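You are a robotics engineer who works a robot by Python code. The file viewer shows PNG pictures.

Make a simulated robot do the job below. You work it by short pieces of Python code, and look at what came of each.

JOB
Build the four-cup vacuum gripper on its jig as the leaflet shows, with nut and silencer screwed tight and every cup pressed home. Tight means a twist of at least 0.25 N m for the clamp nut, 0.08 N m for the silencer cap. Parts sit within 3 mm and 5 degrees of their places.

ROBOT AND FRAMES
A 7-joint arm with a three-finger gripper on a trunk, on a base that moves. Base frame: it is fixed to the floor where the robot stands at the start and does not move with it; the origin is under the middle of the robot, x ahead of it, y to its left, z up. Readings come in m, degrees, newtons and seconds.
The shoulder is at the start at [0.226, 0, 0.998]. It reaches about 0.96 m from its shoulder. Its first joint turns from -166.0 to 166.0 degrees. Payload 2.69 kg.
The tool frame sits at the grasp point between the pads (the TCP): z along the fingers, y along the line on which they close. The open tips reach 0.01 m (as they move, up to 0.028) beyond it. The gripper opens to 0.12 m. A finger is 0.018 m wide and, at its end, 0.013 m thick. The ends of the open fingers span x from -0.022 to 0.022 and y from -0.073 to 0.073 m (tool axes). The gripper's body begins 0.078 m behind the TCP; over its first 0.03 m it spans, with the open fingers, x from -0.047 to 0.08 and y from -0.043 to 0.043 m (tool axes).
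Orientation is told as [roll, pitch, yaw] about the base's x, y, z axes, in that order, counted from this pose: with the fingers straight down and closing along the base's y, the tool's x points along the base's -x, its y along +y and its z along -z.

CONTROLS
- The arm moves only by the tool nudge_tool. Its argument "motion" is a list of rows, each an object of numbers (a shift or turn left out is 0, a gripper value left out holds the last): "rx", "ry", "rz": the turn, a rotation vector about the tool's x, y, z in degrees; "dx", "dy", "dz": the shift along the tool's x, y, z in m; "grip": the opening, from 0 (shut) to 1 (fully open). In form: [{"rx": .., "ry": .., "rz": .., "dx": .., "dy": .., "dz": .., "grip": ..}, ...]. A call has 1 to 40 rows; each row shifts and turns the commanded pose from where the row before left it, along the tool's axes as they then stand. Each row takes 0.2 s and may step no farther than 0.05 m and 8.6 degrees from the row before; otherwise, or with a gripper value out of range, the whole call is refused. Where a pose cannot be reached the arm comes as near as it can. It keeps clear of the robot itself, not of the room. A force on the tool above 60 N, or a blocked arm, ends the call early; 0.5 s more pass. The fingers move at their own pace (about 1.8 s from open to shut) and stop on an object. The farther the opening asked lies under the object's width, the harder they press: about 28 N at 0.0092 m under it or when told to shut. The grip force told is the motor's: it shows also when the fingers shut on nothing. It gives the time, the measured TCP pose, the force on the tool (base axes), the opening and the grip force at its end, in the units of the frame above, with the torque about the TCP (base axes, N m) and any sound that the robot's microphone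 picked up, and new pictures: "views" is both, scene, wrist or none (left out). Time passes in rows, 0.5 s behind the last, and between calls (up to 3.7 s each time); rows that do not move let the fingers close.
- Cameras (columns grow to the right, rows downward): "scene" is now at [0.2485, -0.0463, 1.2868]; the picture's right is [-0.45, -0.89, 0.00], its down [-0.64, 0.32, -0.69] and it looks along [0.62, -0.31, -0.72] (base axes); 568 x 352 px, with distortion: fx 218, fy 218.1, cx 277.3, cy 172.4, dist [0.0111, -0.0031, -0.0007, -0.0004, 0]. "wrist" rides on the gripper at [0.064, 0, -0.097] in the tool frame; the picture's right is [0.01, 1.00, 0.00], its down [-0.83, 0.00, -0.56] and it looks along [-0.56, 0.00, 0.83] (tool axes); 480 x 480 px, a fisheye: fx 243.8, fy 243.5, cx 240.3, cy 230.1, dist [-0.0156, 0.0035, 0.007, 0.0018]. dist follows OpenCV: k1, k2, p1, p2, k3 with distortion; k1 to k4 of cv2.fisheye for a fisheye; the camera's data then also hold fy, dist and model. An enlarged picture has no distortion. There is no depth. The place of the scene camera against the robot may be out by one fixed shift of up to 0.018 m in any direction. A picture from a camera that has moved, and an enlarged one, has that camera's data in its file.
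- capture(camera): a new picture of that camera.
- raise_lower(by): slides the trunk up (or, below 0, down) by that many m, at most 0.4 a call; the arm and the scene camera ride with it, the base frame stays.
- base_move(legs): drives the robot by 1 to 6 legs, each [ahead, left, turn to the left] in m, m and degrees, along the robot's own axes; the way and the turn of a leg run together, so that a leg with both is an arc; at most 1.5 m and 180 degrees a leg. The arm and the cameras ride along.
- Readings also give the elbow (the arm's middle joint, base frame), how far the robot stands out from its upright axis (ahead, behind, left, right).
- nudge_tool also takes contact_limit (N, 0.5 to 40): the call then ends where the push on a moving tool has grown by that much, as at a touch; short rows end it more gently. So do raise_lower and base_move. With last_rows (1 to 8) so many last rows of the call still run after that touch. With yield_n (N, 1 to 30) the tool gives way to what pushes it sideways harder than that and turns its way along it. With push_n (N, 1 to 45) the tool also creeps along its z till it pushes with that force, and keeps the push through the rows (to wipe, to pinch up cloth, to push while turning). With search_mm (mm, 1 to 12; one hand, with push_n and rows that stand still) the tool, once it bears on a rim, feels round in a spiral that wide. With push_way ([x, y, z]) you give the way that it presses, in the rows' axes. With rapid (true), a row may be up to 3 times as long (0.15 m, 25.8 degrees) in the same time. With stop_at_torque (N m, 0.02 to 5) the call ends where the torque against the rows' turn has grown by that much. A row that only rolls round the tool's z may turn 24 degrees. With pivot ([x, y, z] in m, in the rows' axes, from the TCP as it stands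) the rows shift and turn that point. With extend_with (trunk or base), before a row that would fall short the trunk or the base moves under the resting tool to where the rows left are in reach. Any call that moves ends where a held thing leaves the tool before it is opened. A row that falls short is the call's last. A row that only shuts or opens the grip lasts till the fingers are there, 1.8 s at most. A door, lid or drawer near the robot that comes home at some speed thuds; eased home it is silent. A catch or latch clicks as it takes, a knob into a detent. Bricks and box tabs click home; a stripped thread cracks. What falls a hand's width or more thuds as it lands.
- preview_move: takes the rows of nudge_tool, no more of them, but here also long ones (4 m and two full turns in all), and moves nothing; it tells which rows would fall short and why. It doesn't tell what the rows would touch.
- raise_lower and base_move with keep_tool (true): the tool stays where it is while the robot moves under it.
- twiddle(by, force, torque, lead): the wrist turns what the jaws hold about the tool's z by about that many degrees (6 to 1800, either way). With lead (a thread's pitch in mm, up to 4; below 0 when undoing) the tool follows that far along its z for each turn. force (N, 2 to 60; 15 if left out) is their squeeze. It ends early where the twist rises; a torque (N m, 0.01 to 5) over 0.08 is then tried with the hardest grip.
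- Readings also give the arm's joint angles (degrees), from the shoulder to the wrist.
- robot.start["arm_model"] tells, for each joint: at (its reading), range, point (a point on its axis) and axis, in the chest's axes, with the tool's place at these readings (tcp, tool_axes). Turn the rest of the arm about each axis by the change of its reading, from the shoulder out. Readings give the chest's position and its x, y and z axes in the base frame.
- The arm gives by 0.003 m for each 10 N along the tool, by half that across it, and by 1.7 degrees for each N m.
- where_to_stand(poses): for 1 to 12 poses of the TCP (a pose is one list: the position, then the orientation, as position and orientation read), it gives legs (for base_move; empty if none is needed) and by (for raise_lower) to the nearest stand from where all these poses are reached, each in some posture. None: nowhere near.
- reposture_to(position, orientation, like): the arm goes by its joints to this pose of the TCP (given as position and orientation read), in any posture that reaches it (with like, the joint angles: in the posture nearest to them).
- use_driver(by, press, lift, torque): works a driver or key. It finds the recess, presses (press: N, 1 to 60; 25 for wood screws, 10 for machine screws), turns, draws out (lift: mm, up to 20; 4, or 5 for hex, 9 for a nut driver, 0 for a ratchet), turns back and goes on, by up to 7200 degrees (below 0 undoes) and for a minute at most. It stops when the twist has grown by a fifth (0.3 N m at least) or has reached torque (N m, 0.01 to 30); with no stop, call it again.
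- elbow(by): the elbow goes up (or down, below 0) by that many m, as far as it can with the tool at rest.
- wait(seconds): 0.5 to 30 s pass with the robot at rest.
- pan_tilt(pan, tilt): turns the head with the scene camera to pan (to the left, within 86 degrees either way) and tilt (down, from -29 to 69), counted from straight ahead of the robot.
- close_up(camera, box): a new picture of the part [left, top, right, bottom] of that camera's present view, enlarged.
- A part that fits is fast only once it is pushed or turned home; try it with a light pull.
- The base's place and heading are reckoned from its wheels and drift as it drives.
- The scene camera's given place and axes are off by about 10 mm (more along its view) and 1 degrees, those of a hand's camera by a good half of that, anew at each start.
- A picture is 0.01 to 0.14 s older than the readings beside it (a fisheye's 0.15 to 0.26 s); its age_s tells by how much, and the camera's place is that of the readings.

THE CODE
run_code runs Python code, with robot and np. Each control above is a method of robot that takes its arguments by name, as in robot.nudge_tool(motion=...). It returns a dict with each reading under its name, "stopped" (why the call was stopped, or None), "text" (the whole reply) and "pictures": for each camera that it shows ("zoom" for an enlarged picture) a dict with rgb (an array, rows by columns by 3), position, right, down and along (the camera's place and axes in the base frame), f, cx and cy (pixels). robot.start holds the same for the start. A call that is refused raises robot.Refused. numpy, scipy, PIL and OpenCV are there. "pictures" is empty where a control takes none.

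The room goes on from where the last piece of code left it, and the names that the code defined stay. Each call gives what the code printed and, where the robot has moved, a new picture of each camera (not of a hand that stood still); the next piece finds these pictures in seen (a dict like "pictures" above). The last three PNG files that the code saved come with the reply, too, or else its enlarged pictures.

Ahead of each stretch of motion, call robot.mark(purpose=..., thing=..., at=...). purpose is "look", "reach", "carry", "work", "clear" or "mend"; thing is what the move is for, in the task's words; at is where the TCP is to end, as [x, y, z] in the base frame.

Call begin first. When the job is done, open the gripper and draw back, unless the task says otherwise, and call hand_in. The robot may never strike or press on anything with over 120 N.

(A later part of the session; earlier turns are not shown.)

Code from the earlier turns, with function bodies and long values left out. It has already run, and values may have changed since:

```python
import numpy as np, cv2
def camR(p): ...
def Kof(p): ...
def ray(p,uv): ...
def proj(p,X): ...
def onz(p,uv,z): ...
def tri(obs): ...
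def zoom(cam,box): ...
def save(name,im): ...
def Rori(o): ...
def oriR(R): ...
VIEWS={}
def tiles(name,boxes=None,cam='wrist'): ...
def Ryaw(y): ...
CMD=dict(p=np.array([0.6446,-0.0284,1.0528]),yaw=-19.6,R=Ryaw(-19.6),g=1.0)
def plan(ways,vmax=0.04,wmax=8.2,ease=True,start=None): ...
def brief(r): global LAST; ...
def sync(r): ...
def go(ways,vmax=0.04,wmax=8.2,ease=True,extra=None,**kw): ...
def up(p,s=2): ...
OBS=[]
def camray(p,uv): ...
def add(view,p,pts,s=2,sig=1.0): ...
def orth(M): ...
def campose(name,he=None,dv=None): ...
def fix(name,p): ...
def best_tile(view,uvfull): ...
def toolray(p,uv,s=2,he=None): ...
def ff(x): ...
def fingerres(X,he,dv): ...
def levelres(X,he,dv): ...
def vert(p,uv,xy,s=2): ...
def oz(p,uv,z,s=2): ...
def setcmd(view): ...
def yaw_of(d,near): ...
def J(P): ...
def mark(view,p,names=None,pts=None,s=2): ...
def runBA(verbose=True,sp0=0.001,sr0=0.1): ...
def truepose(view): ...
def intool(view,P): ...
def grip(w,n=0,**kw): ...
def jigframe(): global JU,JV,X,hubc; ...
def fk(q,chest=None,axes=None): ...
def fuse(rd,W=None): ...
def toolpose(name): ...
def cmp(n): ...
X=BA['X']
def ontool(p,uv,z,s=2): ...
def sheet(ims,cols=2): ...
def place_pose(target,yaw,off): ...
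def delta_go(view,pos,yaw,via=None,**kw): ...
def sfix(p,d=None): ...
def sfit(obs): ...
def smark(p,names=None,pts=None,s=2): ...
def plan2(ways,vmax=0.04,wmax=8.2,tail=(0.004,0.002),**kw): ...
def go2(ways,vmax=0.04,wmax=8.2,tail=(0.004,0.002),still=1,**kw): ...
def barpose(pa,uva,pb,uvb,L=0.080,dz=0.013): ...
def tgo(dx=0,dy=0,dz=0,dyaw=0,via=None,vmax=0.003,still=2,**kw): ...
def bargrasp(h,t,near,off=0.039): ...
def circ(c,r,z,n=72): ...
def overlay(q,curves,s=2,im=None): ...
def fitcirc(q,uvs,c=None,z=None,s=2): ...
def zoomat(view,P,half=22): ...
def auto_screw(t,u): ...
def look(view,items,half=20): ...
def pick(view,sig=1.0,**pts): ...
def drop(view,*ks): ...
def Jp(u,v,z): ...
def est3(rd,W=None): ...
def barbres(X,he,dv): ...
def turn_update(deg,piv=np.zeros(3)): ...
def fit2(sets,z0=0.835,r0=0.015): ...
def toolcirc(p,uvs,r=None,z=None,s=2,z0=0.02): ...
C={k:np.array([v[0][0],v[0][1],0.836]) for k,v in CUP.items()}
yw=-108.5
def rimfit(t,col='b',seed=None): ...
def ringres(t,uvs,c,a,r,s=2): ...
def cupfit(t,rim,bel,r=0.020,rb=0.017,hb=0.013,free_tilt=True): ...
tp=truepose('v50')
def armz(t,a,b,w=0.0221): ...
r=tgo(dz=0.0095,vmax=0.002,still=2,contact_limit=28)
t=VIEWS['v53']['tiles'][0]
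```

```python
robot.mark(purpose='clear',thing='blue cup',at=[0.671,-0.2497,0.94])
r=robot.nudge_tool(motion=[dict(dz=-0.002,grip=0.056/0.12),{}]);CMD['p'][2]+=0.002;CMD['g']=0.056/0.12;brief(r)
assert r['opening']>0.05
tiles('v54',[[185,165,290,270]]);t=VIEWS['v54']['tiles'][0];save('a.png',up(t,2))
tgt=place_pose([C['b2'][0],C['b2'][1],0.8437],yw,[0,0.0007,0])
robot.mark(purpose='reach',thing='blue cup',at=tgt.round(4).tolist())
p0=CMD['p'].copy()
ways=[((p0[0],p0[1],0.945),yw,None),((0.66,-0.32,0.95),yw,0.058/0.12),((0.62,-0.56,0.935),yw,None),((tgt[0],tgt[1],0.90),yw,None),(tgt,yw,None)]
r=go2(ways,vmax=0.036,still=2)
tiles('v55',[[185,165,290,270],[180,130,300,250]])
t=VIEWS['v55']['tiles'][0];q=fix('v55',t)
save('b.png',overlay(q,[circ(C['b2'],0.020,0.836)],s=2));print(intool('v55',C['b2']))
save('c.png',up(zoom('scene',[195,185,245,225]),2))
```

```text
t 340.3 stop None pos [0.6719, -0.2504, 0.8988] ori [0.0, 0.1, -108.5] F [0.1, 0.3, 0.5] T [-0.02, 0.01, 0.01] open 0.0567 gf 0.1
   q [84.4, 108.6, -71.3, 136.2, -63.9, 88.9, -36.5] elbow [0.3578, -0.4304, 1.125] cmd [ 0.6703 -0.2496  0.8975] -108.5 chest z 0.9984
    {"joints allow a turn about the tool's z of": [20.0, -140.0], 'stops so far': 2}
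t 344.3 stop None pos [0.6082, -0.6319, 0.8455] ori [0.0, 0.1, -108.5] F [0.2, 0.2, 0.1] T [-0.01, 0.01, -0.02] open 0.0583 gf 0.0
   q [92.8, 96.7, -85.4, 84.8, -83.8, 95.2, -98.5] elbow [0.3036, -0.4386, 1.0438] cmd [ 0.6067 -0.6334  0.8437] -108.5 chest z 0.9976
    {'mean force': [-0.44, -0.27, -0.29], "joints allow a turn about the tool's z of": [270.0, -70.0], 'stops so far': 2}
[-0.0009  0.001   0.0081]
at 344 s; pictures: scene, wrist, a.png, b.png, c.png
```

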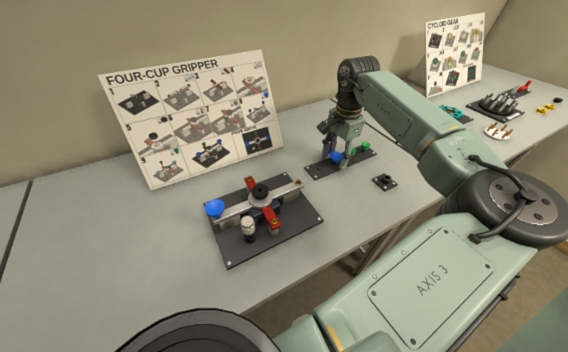

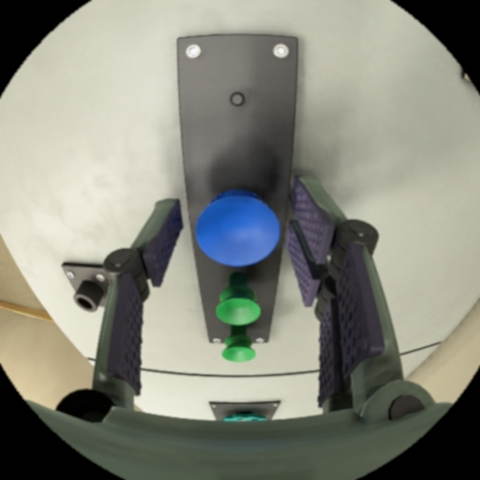

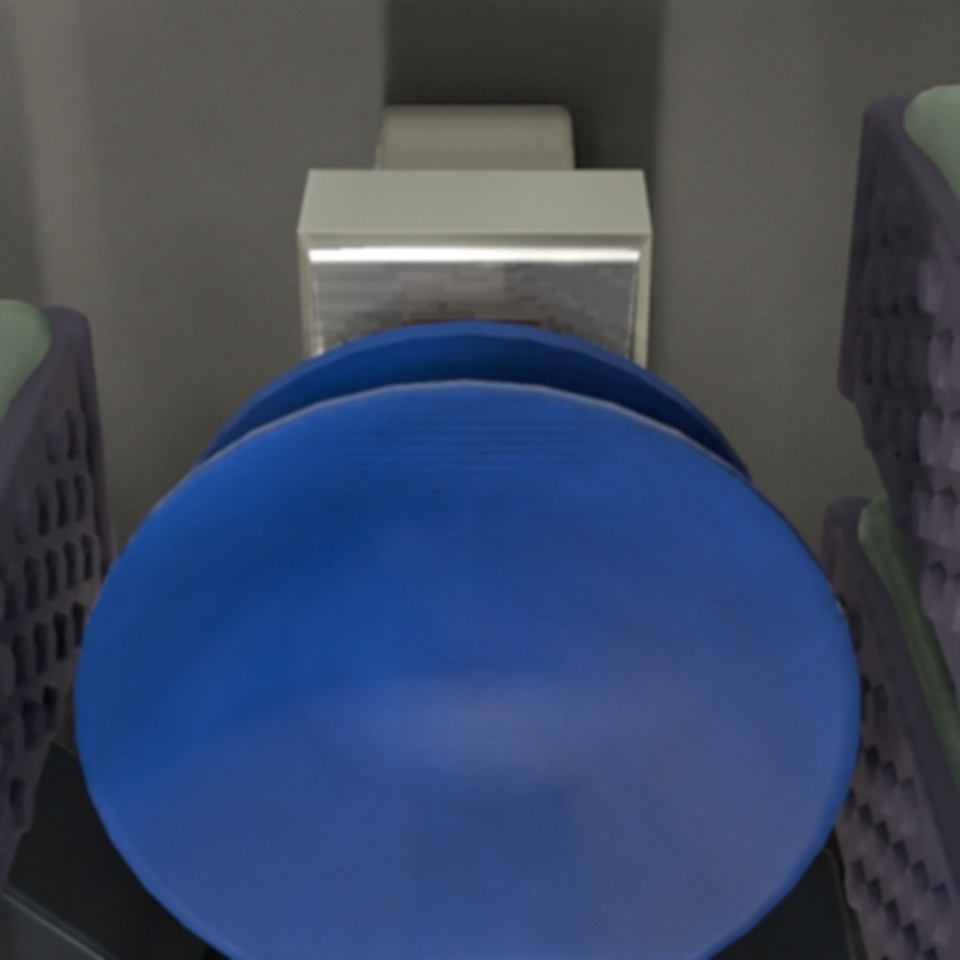

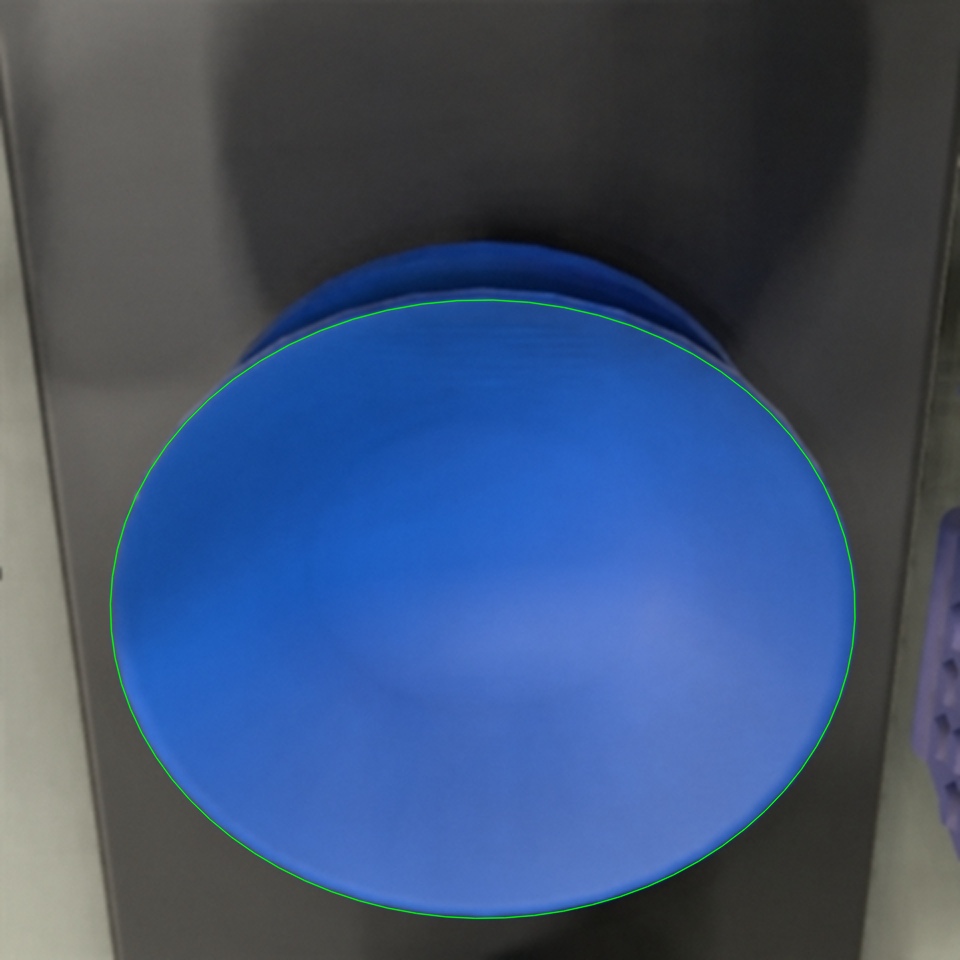

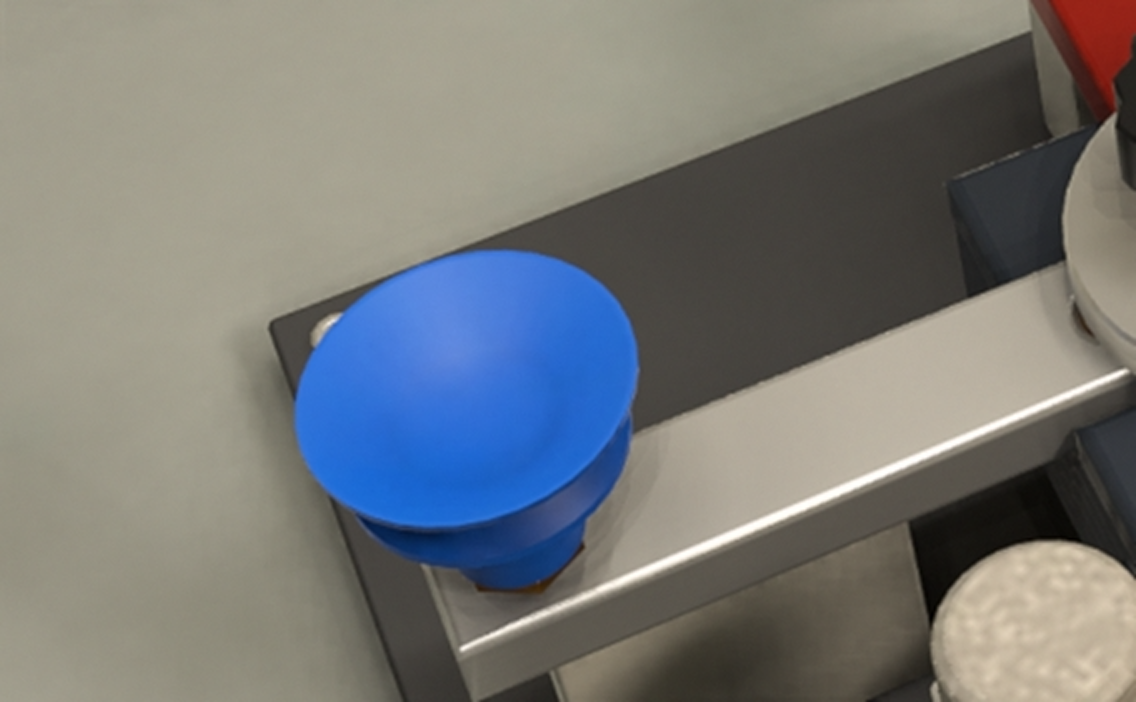

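```python
z=zoom('scene',[195,185,245,225]);print('cup L rim',fitcirc(sfix(z),[(297,410),(490,250),(638,365),(430,529),(360,295),(590,275),(580,480),(330,490)],c=X['barbL']))
robot.mark(purpose='reach',thing='blue cup',at=CMD['p'].round(4).tolist())
r=grip(0.0,1);assert 0.034<r['opening']<0.041
off=np.array([-0.0004,0.0009,0]);B=X['barbR']
tgt=place_pose([B[0],B[1],0.9165],yw,off)
robot.mark(purpose='carry',thing='blue cup',at=[round(tgt[0],4),round(tgt[1],4),0.903])
p0=CMD['p'].copy()
ways=[(p0+[0,0,0.04],yw,None),((0.606,-0.56,0.925),yw,None),((tgt[0],tgt[1],0.935),yw,None),(tgt,yw,None)]
r=go2(ways,vmax=0.03,still=2)
tiles('v56',[[185,165,290,270],[180,130,300,250]])
save('a.png',up(VIEWS['v56']['tiles'][0],2))
save('b.png',look('v56',dict(scFL=None,scFR=None,scBL=None,scBR=None,barbF=None,barbB=None,rk1=None,rk2=None)))
save('c.png',up(zoom('scene',[275,160,325,200]),2))
```

```text
cup L rim (array([ 0.8954,  0.7357, -0.2732,  0.0202]), np.float64(0.0006826486540682936))
t 345.5 stop None pos [0.6082, -0.6319, 0.8457] ori [0.1, 0.1, -108.5] F [0.2, 1.0, -0.2] T [-0.02, 0.02, -0.01] open 0.0379 gf 27.4
   q [92.8, 96.7, -85.3, 84.8, -83.8, 95.1, -98.5] elbow [0.3036, -0.4386, 1.0438] cmd [ 0.6067 -0.6334  0.8437] -108.5 chest z 0.9976
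    {'mean force': [0.12, 0.0, 0.07], "joints allow a turn about the tool's z of": [270.0, -70.0], 'stops so far': 2}
t 348.6 stop None pos [0.6069, -0.4448, 0.9175] ori [0.1, 0.1, -108.5] F [0.0, 0.4, 0.4] T [0.0, -0.02, -0.01] open 0.0379 gf 26.9
   q [102.3, 103.1, -73.4, 118.0, -70.6, 97.9, -72.2] elbow [0.2516, -0.4086, 1.0885] cmd [ 0.6048 -0.4474  0.9165] -108.5 chest z 0.9976
    {'mean force': [0.12, -0.02, -0.5], "joints allow a turn about the tool's z of": [60.0, -100.0], 'stops so far': 2}
scFL out
scFR [160. 160.]; scBL out
scBR [480. 160.]; barbF [800. 160.]; barbB [160. 480.]; rk1 [480. 480.]; rk2 [800. 480.];
at 349 s; pictures: scene, wrist, a.png, b.png, c.png
```

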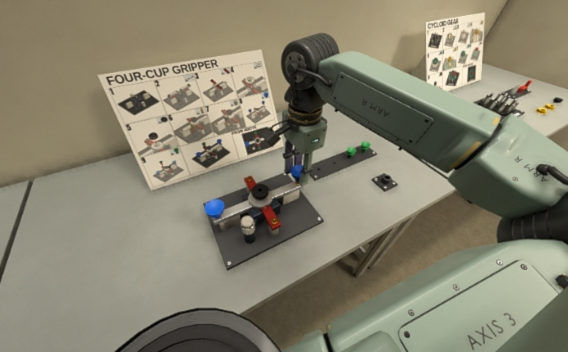

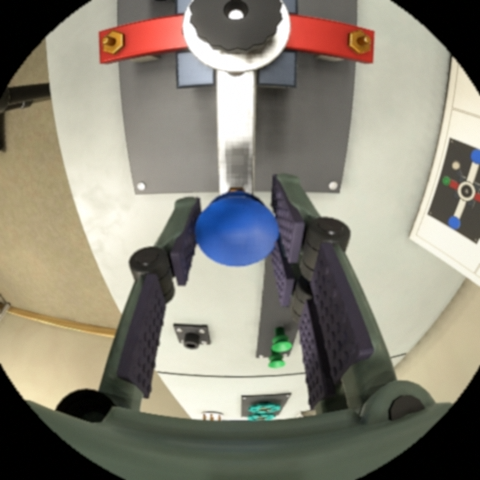

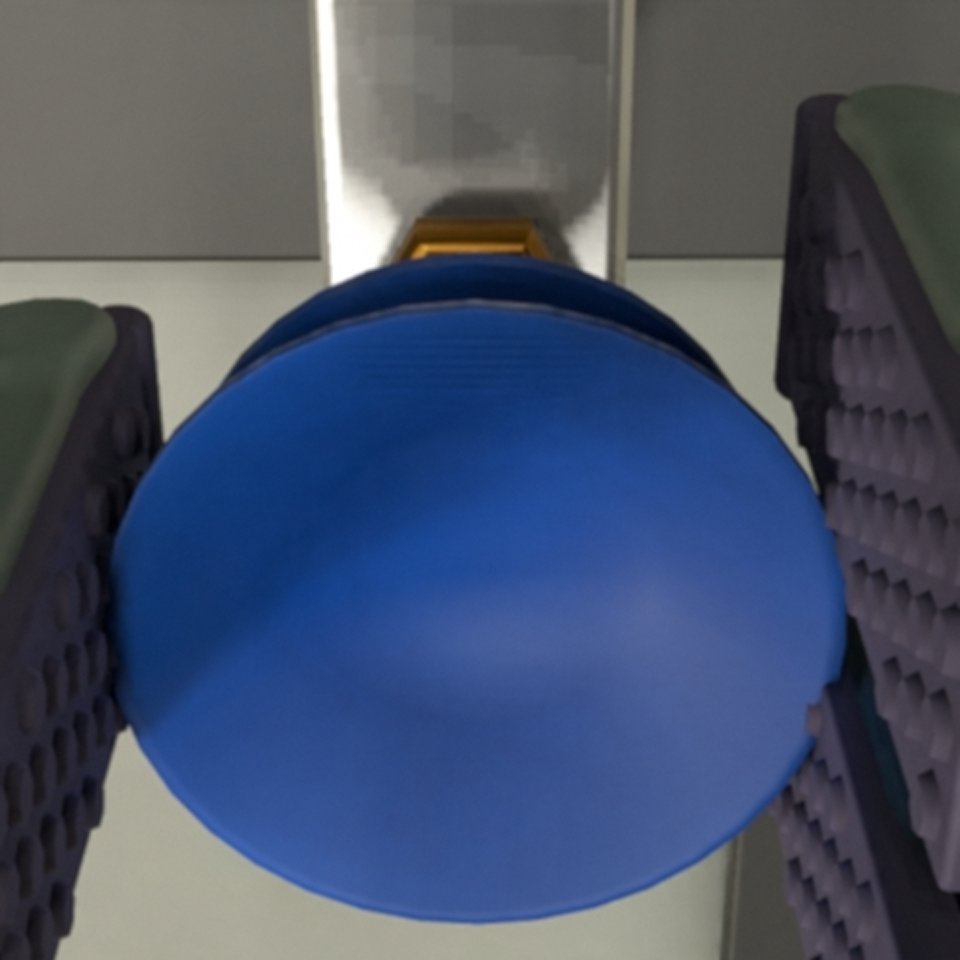

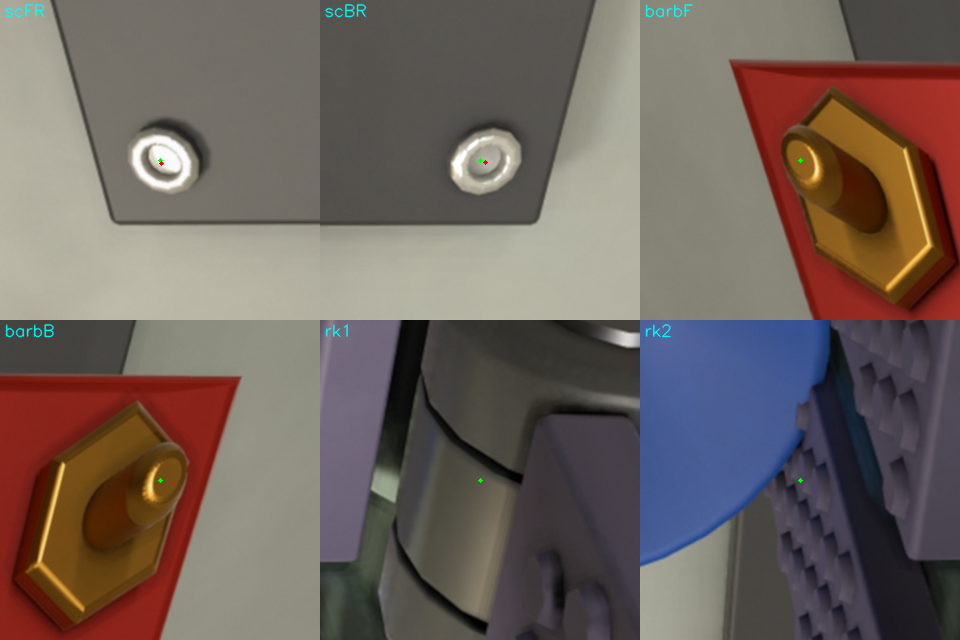

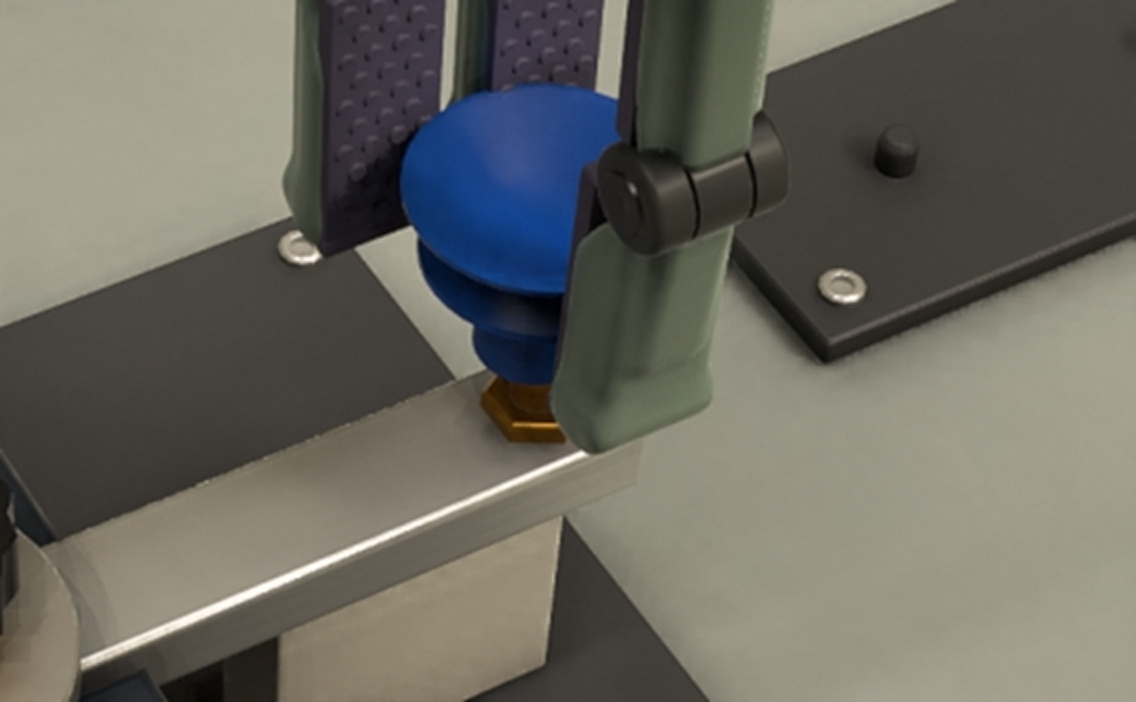

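```python
pick('v56',barbF=(801,161),barbB=(164,479),scFR=(164,160),scBR=(486,161))
runBA(['barbR','barbF','barbB'],sp0=0.0006,sr0=0.07);jigframe()
tp=truepose('v56');print('barb in tool',intool('v56',X['barbR']),tp[0],oriR(tp[1]))
t=VIEWS['v56']['tiles'][0]
zz=tp[0][2]-0.861
a,b=ontool(t,(417,219),zz),ontool(t,(535,219),zz);print('hex base corners',(a+b)/2,np.linalg.norm(a-b))
c,a=cupfit(t,[(480,306),(480,922),(846,630),(230,385),(735,398),(215,832),(700,862),(130,722),(815,495),(145,475)],[(480,253),(300,306),(680,335),(390,265),(580,272)])
```

```text
rms 0.54 he mm [-1.45  1.15  9.91] +- [0.14 0.14 0.5 ] deg [-0.417  0.652  0.006] +- [0.024 0.023 0.043]
  v43 [ 0.15 -0.06  0.22] [-0.001 -0.011 -0.209]
  v44 [ 0.21 -0.02 -0.05] [ 0.009 -0.076  0.016]
  v45 [-0.11 -0.02 -0.5 ] [-0.081 -0.051  0.04 ]
  v46 [ 0.13  0.36 -0.02] [0.044 0.012 0.04 ]
  v47 [-0.14  0.54 -0.14] [-0.011 -0.01  -0.003]
  v49 [-0.15 -0.44 -0.1 ] [ 0.022 -0.035  0.018]
  v50 [-0.42  0.21 -0.31] [-0.022  0.004  0.039]
  v56 [-0.18  0.15 -0.18] [-0.003  0.09  -0.046]
  outliers [('v32', 'barbR', [-4.0, 1.8])]
   barbR [ 0.6055 -0.448   0.8745] [0.2 0.2 0.5]
   barbF [ 0.5717 -0.3271  0.8743] [0.2 0.2 0.5]
   barbB [ 0.7045 -0.3717  0.874 ] [0.2 0.2 0.5]
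barb in tool [-0.0027  0.0003  0.0412] [ 0.6061 -0.4454  0.9157] [   0.0286   -0.0456 -108.5591]
hex base corners [0.0034 0.0004 0.0547] 0.008390403386157068
rim [-1.57  0.56  8.45] tilt [-0.25  0.21] bottom [-1.7   0.67 38.45] res 0.28
at 349 s; pictures: none, as the robot has not moved
```

```python
robot.mark(purpose='work',thing='blue cup',at=[0.6053,-0.4467,0.905])
r=tgo(dx=-0.0013,dy=-0.0004,dz=0.0185,via=0.06,vmax=0.002,still=2,contact_limit=25)
tiles('v57',[[185,165,290,270],[180,130,300,250]])
save('a.png',up(VIEWS['v57']['tiles'][0],2))
save('b.png',look('v57',dict(scFR=None,scBR=None,barbF=None,barbB=None)))
save('c.png',up(zoom('scene',[275,160,325,200]),2))
```

```text
t 351.2 stop None pos [0.6046, -0.4473, 0.9039] ori [0.3, -0.2, -108.6] F [1.3, 2.2, 14.8] T [0.02, 0.04, -0.04] open 0.0379 gf 26.4
   q [102.6, 102.1, -74.7, 118.7, -72.1, 97.0, -72.2] elbow [0.2491, -0.4047, 1.0819] cmd [ 0.604  -0.4485  0.898 ] -108.5 chest z 0.9987
    {'mean force': [1.84, 2.31, 15.13], "joints allow a turn about the tool's z of": [70.0, -100.0], 'heard': 'snap', 'stops so far': 2}
   fused [ 0.6053 -0.4473  0.904 ]
scFR [160. 160.]; scBR [480. 160.]; barbF [884. 160.]; barbB [160. 480.];
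at 351 s; pictures: scene, wrist, a.png, b.png, c.png
```

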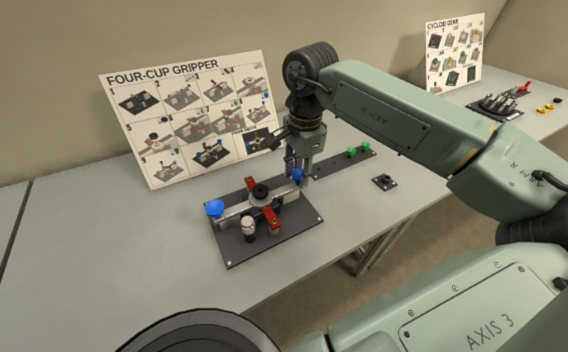

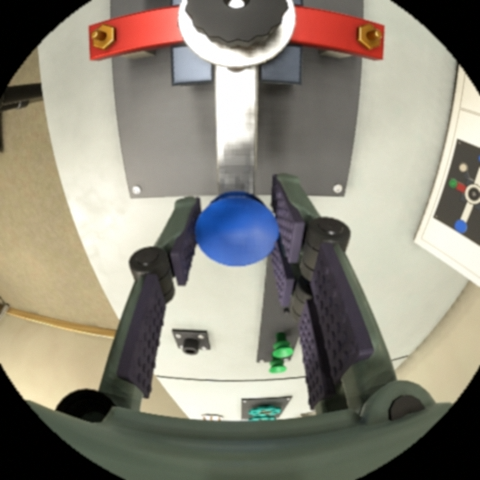

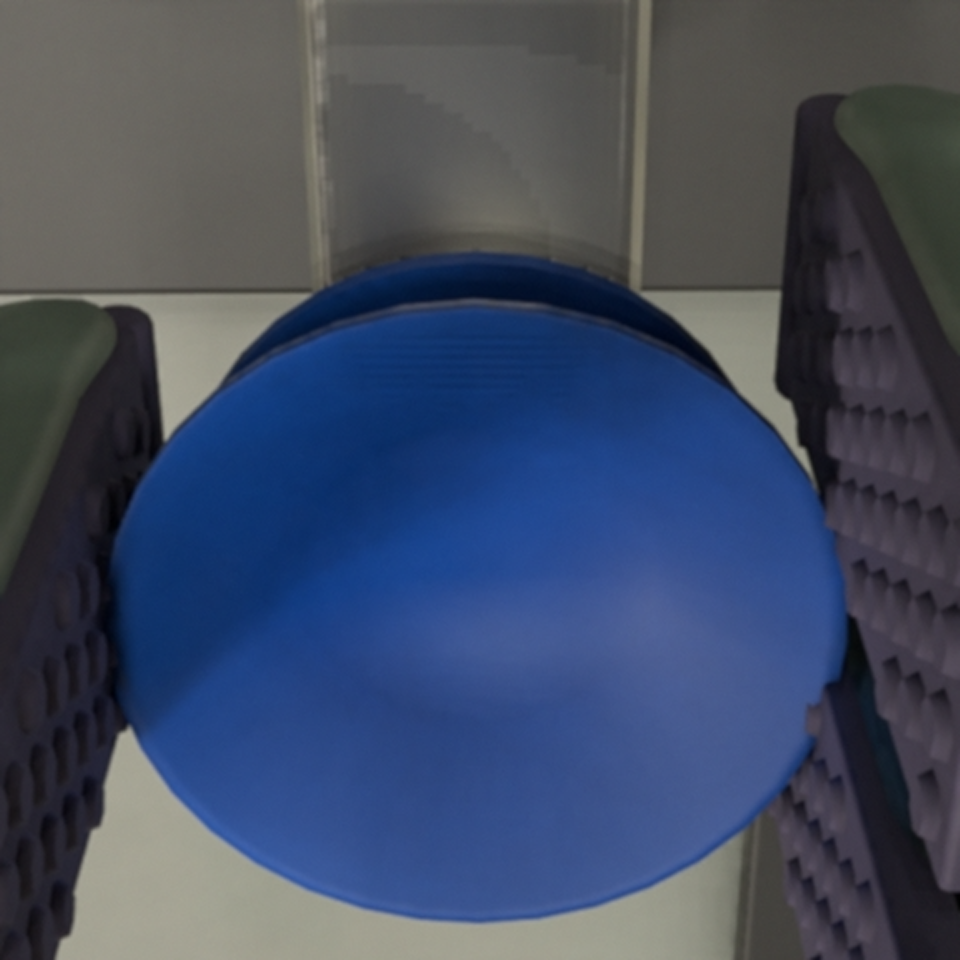

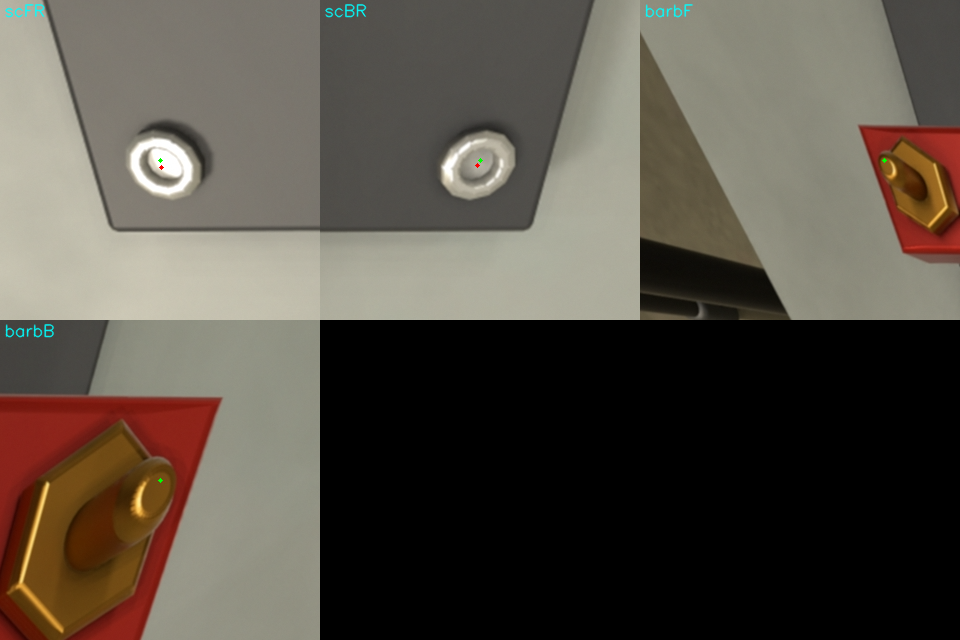

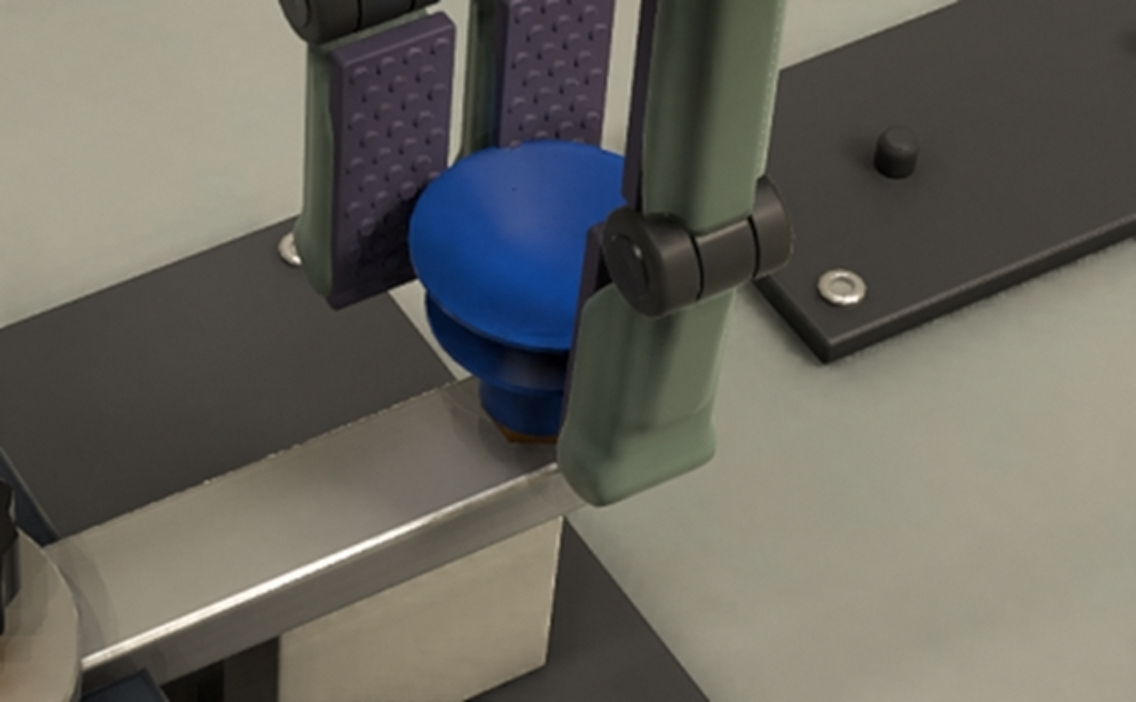

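```python
robot.mark(purpose='clear',thing='blue cup',at=[0.605,-0.4475,0.94])
r=robot.nudge_tool(motion=[dict(dz=-0.002,grip=0.056/0.12),{}]);CMD['p'][2]+=0.002;CMD['g']=0.056/0.12;brief(r)
assert r['opening']>0.05
tgt=place_pose([C['g1'][0],C['g1'][1],0.8437],yw,[0,0.0007,0])
robot.mark(purpose='reach',thing='green cup',at=tgt.round(4).tolist())
p0=CMD['p'].copy()
ways=[((p0[0],p0[1],0.942),yw,None),((0.60,-0.52,0.942),yw,None),((tgt[0],tgt[1],0.895),yw,0.046/0.12),(tgt,yw,None)]
r=go2(ways,vmax=0.034,still=2)
tiles('v58',[[195,175,280,260],[180,130,300,250]])
t=VIEWS['v58']['tiles'][0];q=fix('v58',t)
save('b.png',overlay(q,[circ(C['g1'],0.014,0.836)],s=2));print(intool('v58',C['g1']))
save('c.png',up(zoom('scene',[275,160,325,200]),2))
```

```text
t 351.9 stop None pos [0.605, -0.4482, 0.9005] ori [-0.3, 0.1, -108.6] F [0.9, 0.1, 0.4] T [-0.02, -0.01, 0.01] open 0.0555 gf 0.1
   q [102.7, 101.9, -75.2, 118.6, -72.2, 97.1, -72.5] elbow [0.2487, -0.4082, 1.0823] cmd [ 0.604  -0.4485  0.9   ] -108.5 chest z 0.9982
    {"joints allow a turn about the tool's z of": [70.0, -100.0], 'stops so far': 2}
t 355.1 stop None pos [0.5876, -0.6898, 0.8444] ori [-0.2, 0.0, -108.5] F [1.0, -0.9, 0.1] T [-0.03, 0.01, 0.01] open 0.0456 gf 0.1
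   q [89.2, 96.1, -85.7, 70.9, -85.6, 96.1, -109.0] elbow [0.3237, -0.4435, 1.0394] cmd [ 0.5879 -0.6908  0.8437] -108.5 chest z 0.9983
    {'mean force': [-0.05, -0.43, -0.27], "joints allow a turn about the tool's z of": [280.0, -60.0], 'stops so far': 2}
[-0.0007  0.0017  0.0086]
at 355 s; pictures: scene, wrist, b.png, c.png
```

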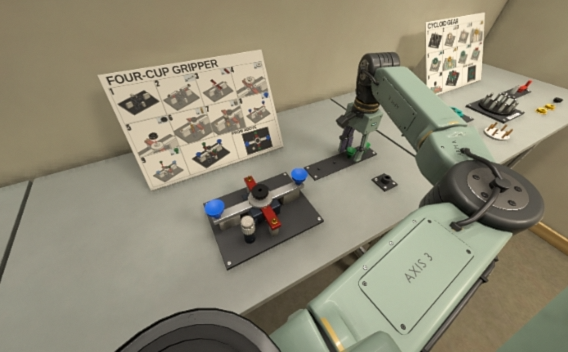

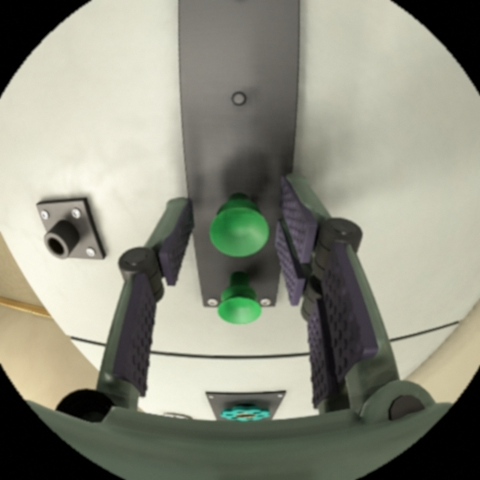

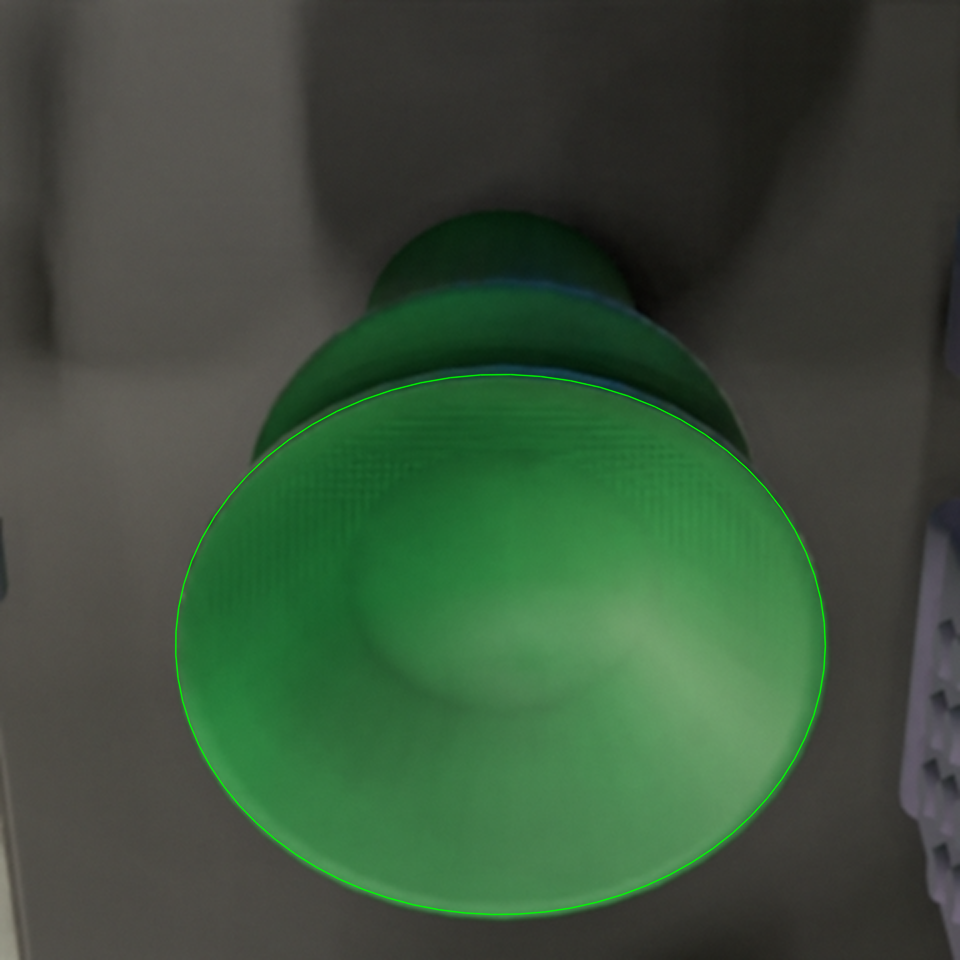

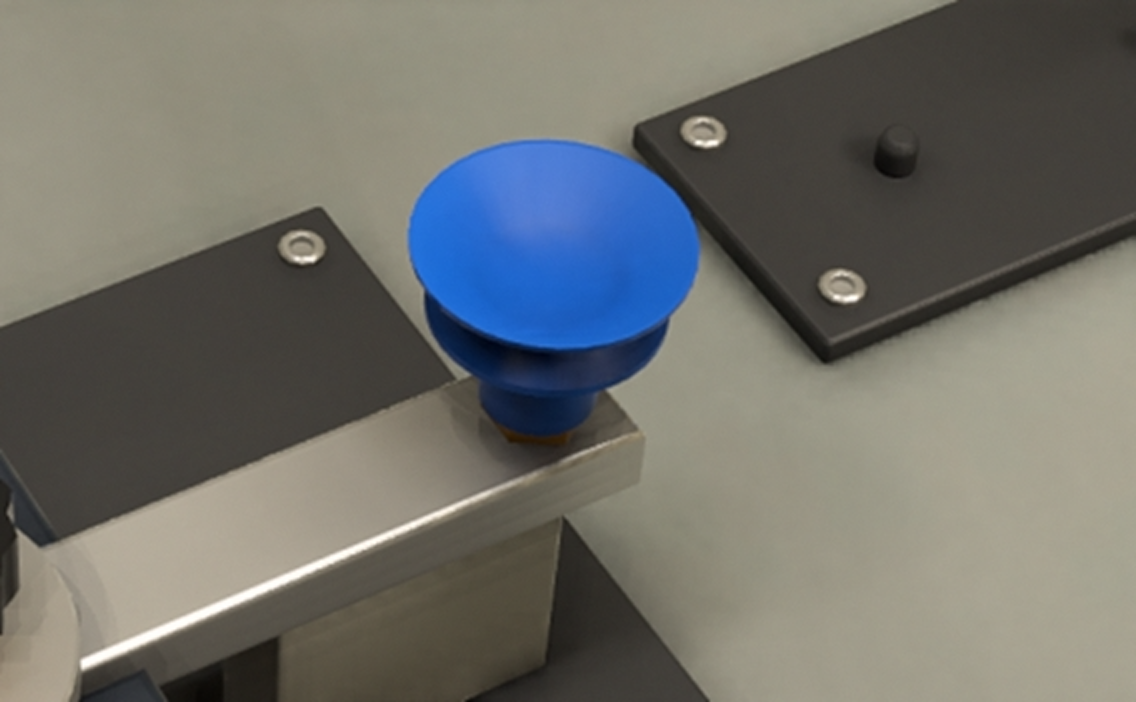

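```python
t=VIEWS['v58']['tiles'][0]
grim=[(500,372),(175,645),(828,645),(500,917),(262,455),(745,458),(270,845),(735,845)]
gbel=[(500,280),(400,299),(600,297),(300,373),(700,370)]
gst=[(502,210),(440,225),(565,226),(385,272),(620,275)]
c,a=cupfit(t,grim,gbel,r=0.014,rb=0.012,hb=0.013)
print('stem base',toolcirc(t,gst,z=c[2]+0.030))
robot.mark(purpose='reach',thing='green cup',at=CMD['p'].round(4).tolist())
r=robot.nudge_tool(motion=[dict(dy=0.0009,grip=0.034/0.12),dict(grip=0.0),{}]);CMD['p']=CMD['p']+CMD['R']@[0,0.0009,0];CMD['g']=0;brief(r)
assert 0.022<r['opening']<0.030
off=np.array([-0.0005,0.0008,0]);B=X['barbB']
tgt=place_pose([B[0],B[1],0.917],yw,off)
robot.mark(purpose='carry',thing='green cup',at=[round(tgt[0],4),round(tgt[1],4),0.904])
p0=CMD['p'].copy()
ways=[(p0+[0,0,0.04],yw,None),((0.635,-0.58,0.935),yw,None),((tgt[0],tgt[1],0.942),yw,None),(tgt,yw,None)]
r=go2(ways,vmax=0.032,still=2)
tiles('v59',[[195,175,280,260],[180,130,300,250]])
save('a.png',up(VIEWS['v59']['tiles'][0],2))
save('b.png',look('v59',dict(scFL=None,scFR=None,scBL=None,scBR=None,barbF=None,rk1=None,rk2=None)))
save('c.png',up(zoom('scene',[225,160,275,200]),2))
```

```text
rim [-0.34  1.78  8.  ] tilt [-1.57  0.31] bottom [-1.17  1.94 37.98] res 0.3
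stem base (array([0.0002, 0.0019, 0.1524, 0.007 ]), np.float64(0.04))
t 356.7 stop None pos [0.5888, -0.6898, 0.8447] ori [-0.2, 0.0, -108.6] F [-0.1, -0.6, -0.2] T [-0.01, 0.01, -0.01] open 0.026 gf 27.8
   q [89.0, 96.1, -85.7, 70.8, -85.6, 96.1, -108.9] elbow [0.3284, -0.447, 1.0432] cmd [ 0.5888 -0.6911  0.8437] -108.5 chest z 0.9983
    {'mean force': [-0.24, 0.41, -0.05], "joints allow a turn about the tool's z of": [280.0, -60.0], 'stops so far': 2}
t 360.6 stop None pos [0.7045, -0.371, 0.9188] ori [-0.2, 0.0, -108.6] F [-0.5, 0.3, -0.9] T [0.01, 0.0, 0.01] open 0.026 gf 28.6
   q [85.6, 107.0, -75.2, 117.3, -68.0, 94.8, -56.2] elbow [0.3502, -0.4327, 1.1108] cmd [ 0.7039 -0.371   0.917 ] -108.5 chest z 0.998
    {'mean force': [-0.34, 0.16, -0.09], "joints allow a turn about the tool's z of": [40.0, -120.0], 'stops so far': 2}
scFL [206. 229.]; scFR [480. 160.]; scBL [800. 160.]; scBR [160. 480.]; barbF [480. 480.]; rk1 [800. 480.]; rk2 [160. 800.];
at 361 s; pictures: scene, wrist, a.png, b.png, c.png
```

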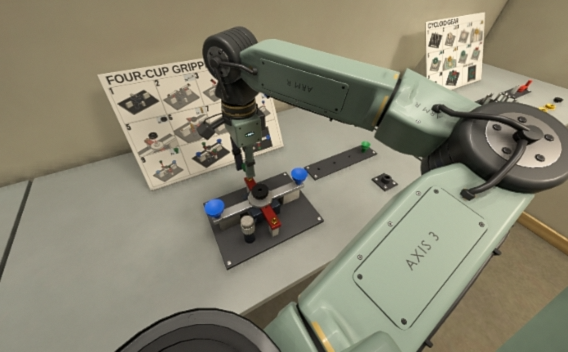

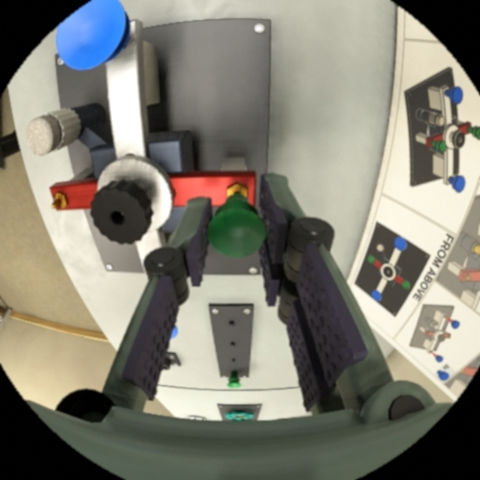

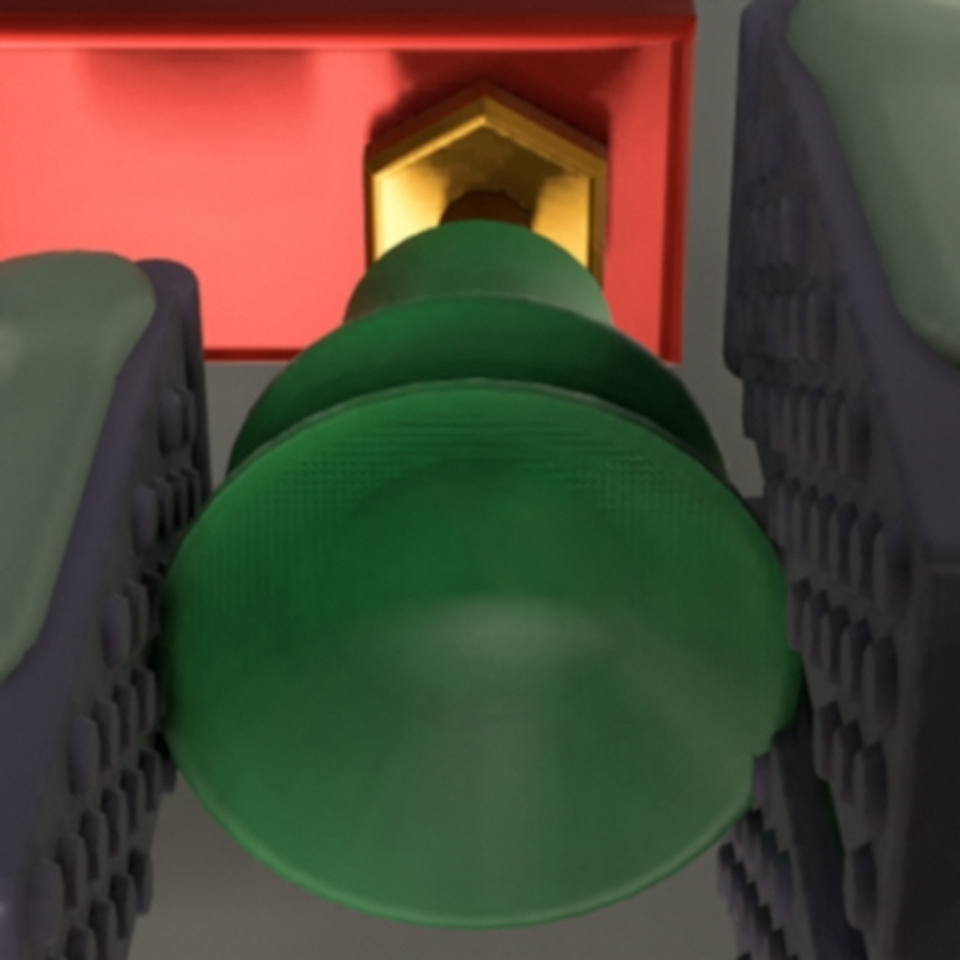

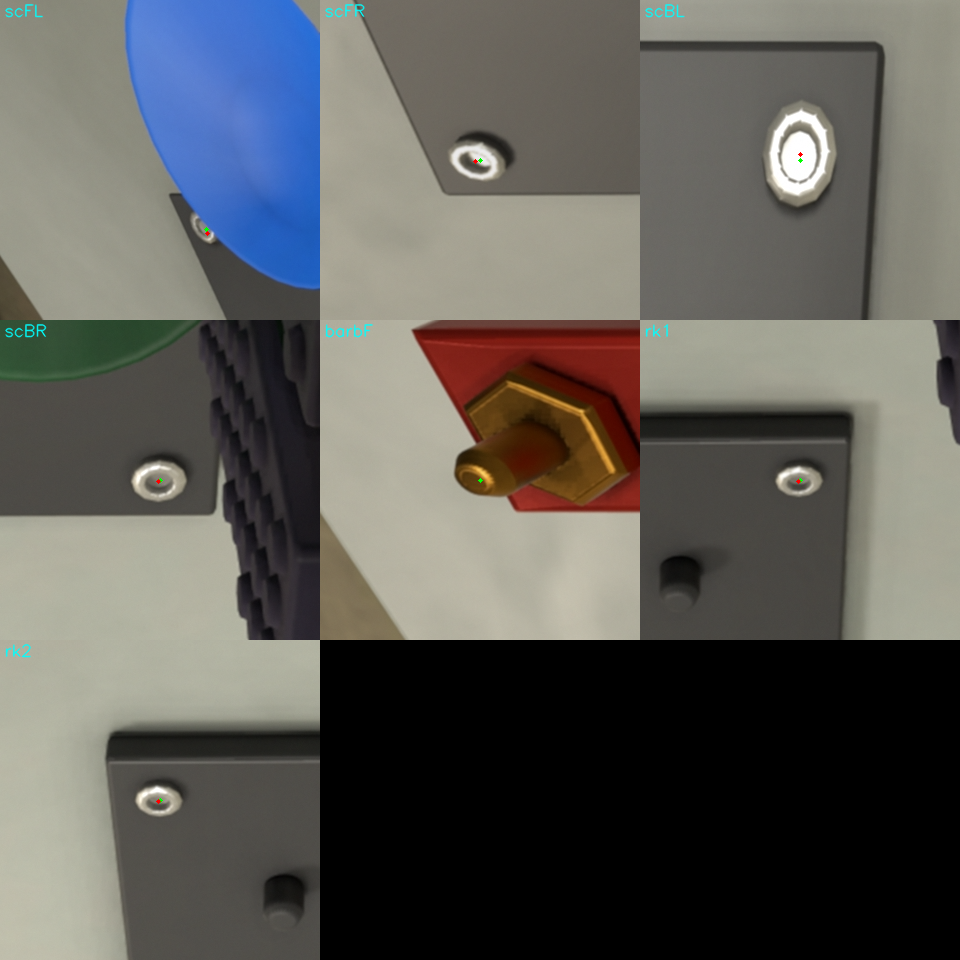

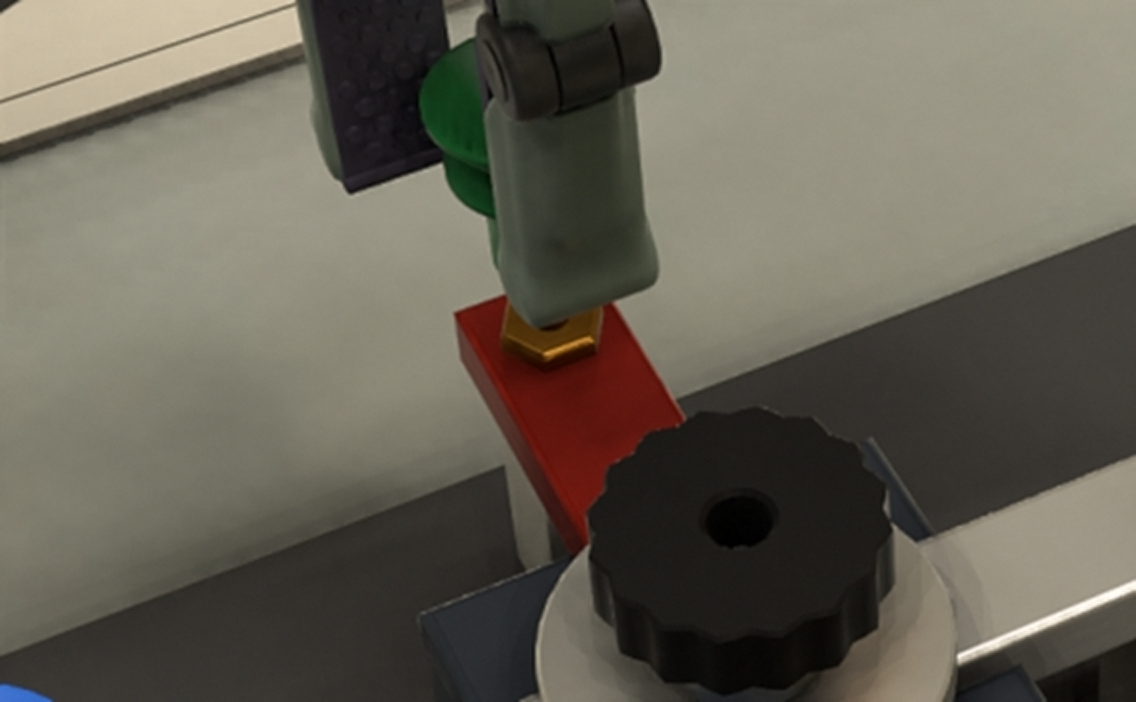

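```python
OBS[:]=[o for o in OBS if not(o[0]=='v59' and o[1]=='scFL')]
pick('v59',barbF=(472,480),scFR=(477,161))
runBA(['barbF','barbB'],sp0=0.0006,sr0=0.07);jigframe()
tp=truepose('v59');print('barb in tool',intool('v59',X['barbB']),tp[0],oriR(tp[1]))
t=VIEWS['v59']['tiles'][0]
c,a=cupfit(t,[(480,384),(480,927),(801,668),(235,472),(725,480),(245,848),(715,845),(175,760),(775,545),(180,555)],[(480,293),(380,311),(580,310),(280,383),(680,383)],r=0.014,rb=0.012,hb=0.013)
print('stem base',toolcirc(t,[(478,220),(420,234),(540,235),(362,282),(595,283)],z=c[2]+0.030))
zz=tp[0][2]-0.8645
print('barb foot',toolcirc(t,[(487,190),(460,199),(515,199),(443,217),(531,217)],z=zz))
print('hex',[ontool(t,u,tp[0][2]-0.861) for u in [(485,81),(367,147),(608,150)]])
z=zoom('wrist',[20,95,110,170]);q=fix('v59',z)
save('a.png',up(z,2))
save('b.png',overlay(q,[circ(X['tube'],0.014,0.8526),circ(X['tube'],0.013,0.850)],s=2))
```

```text
rms 0.54 he mm [-1.43  1.15  9.91] +- [0.14 0.13 0.5 ] deg [-0.42   0.653  0.005] +- [0.023 0.023 0.043]
  v45 [-0.14 -0.03 -0.49] [-0.078 -0.051  0.04 ]
  v46 [0.12 0.35 0.  ] [0.044 0.013 0.041]
  v47 [-0.17  0.52 -0.16] [-0.011 -0.012  0.002]
  v49 [-0.16 -0.44 -0.07] [ 0.022 -0.035  0.019]
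  v50 [-0.43  0.21 -0.29] [-0.022  0.005  0.04 ]
  v56 [-0.2   0.11 -0.17] [ 0.001  0.096 -0.045]
  v57 [0.26 0.61 0.06] [ 0.009 -0.015 -0.02 ]
  v59 [ 0.04 -0.3  -0.47] [-0.03  -0.011  0.019]
  outliers [('v32', 'barbR', [-4.0, 1.8])]
   barbF [ 0.5717 -0.3271  0.8743] [0.2 0.2 0.5]
   barbB [ 0.7045 -0.3717  0.874 ] [0.2 0.2 0.5]
barb in tool [-0.0011  0.001   0.0444] [ 0.704  -0.3704  0.9184] [  -0.1176    0.0066 -108.5763]
rim [-1.21  0.77  8.51] tilt [-1.46  0.1 ] bottom [-1.98  0.82 38.5 ] res 0.17
stem base (array([-0.0006,  0.0007,  0.1545,  0.007 ]), np.float64(0.05))
barb foot (array([-0.0016,  0.0012,  0.0541,  0.0027]), np.float64(0.03))
hex [array([0.0064, 0.001 , 0.0574]), array([ 0.0023, -0.0058,  0.0574]), array([0.0022, 0.0082, 0.0574])]
at 361 s; pictures: a.png, b.png
```

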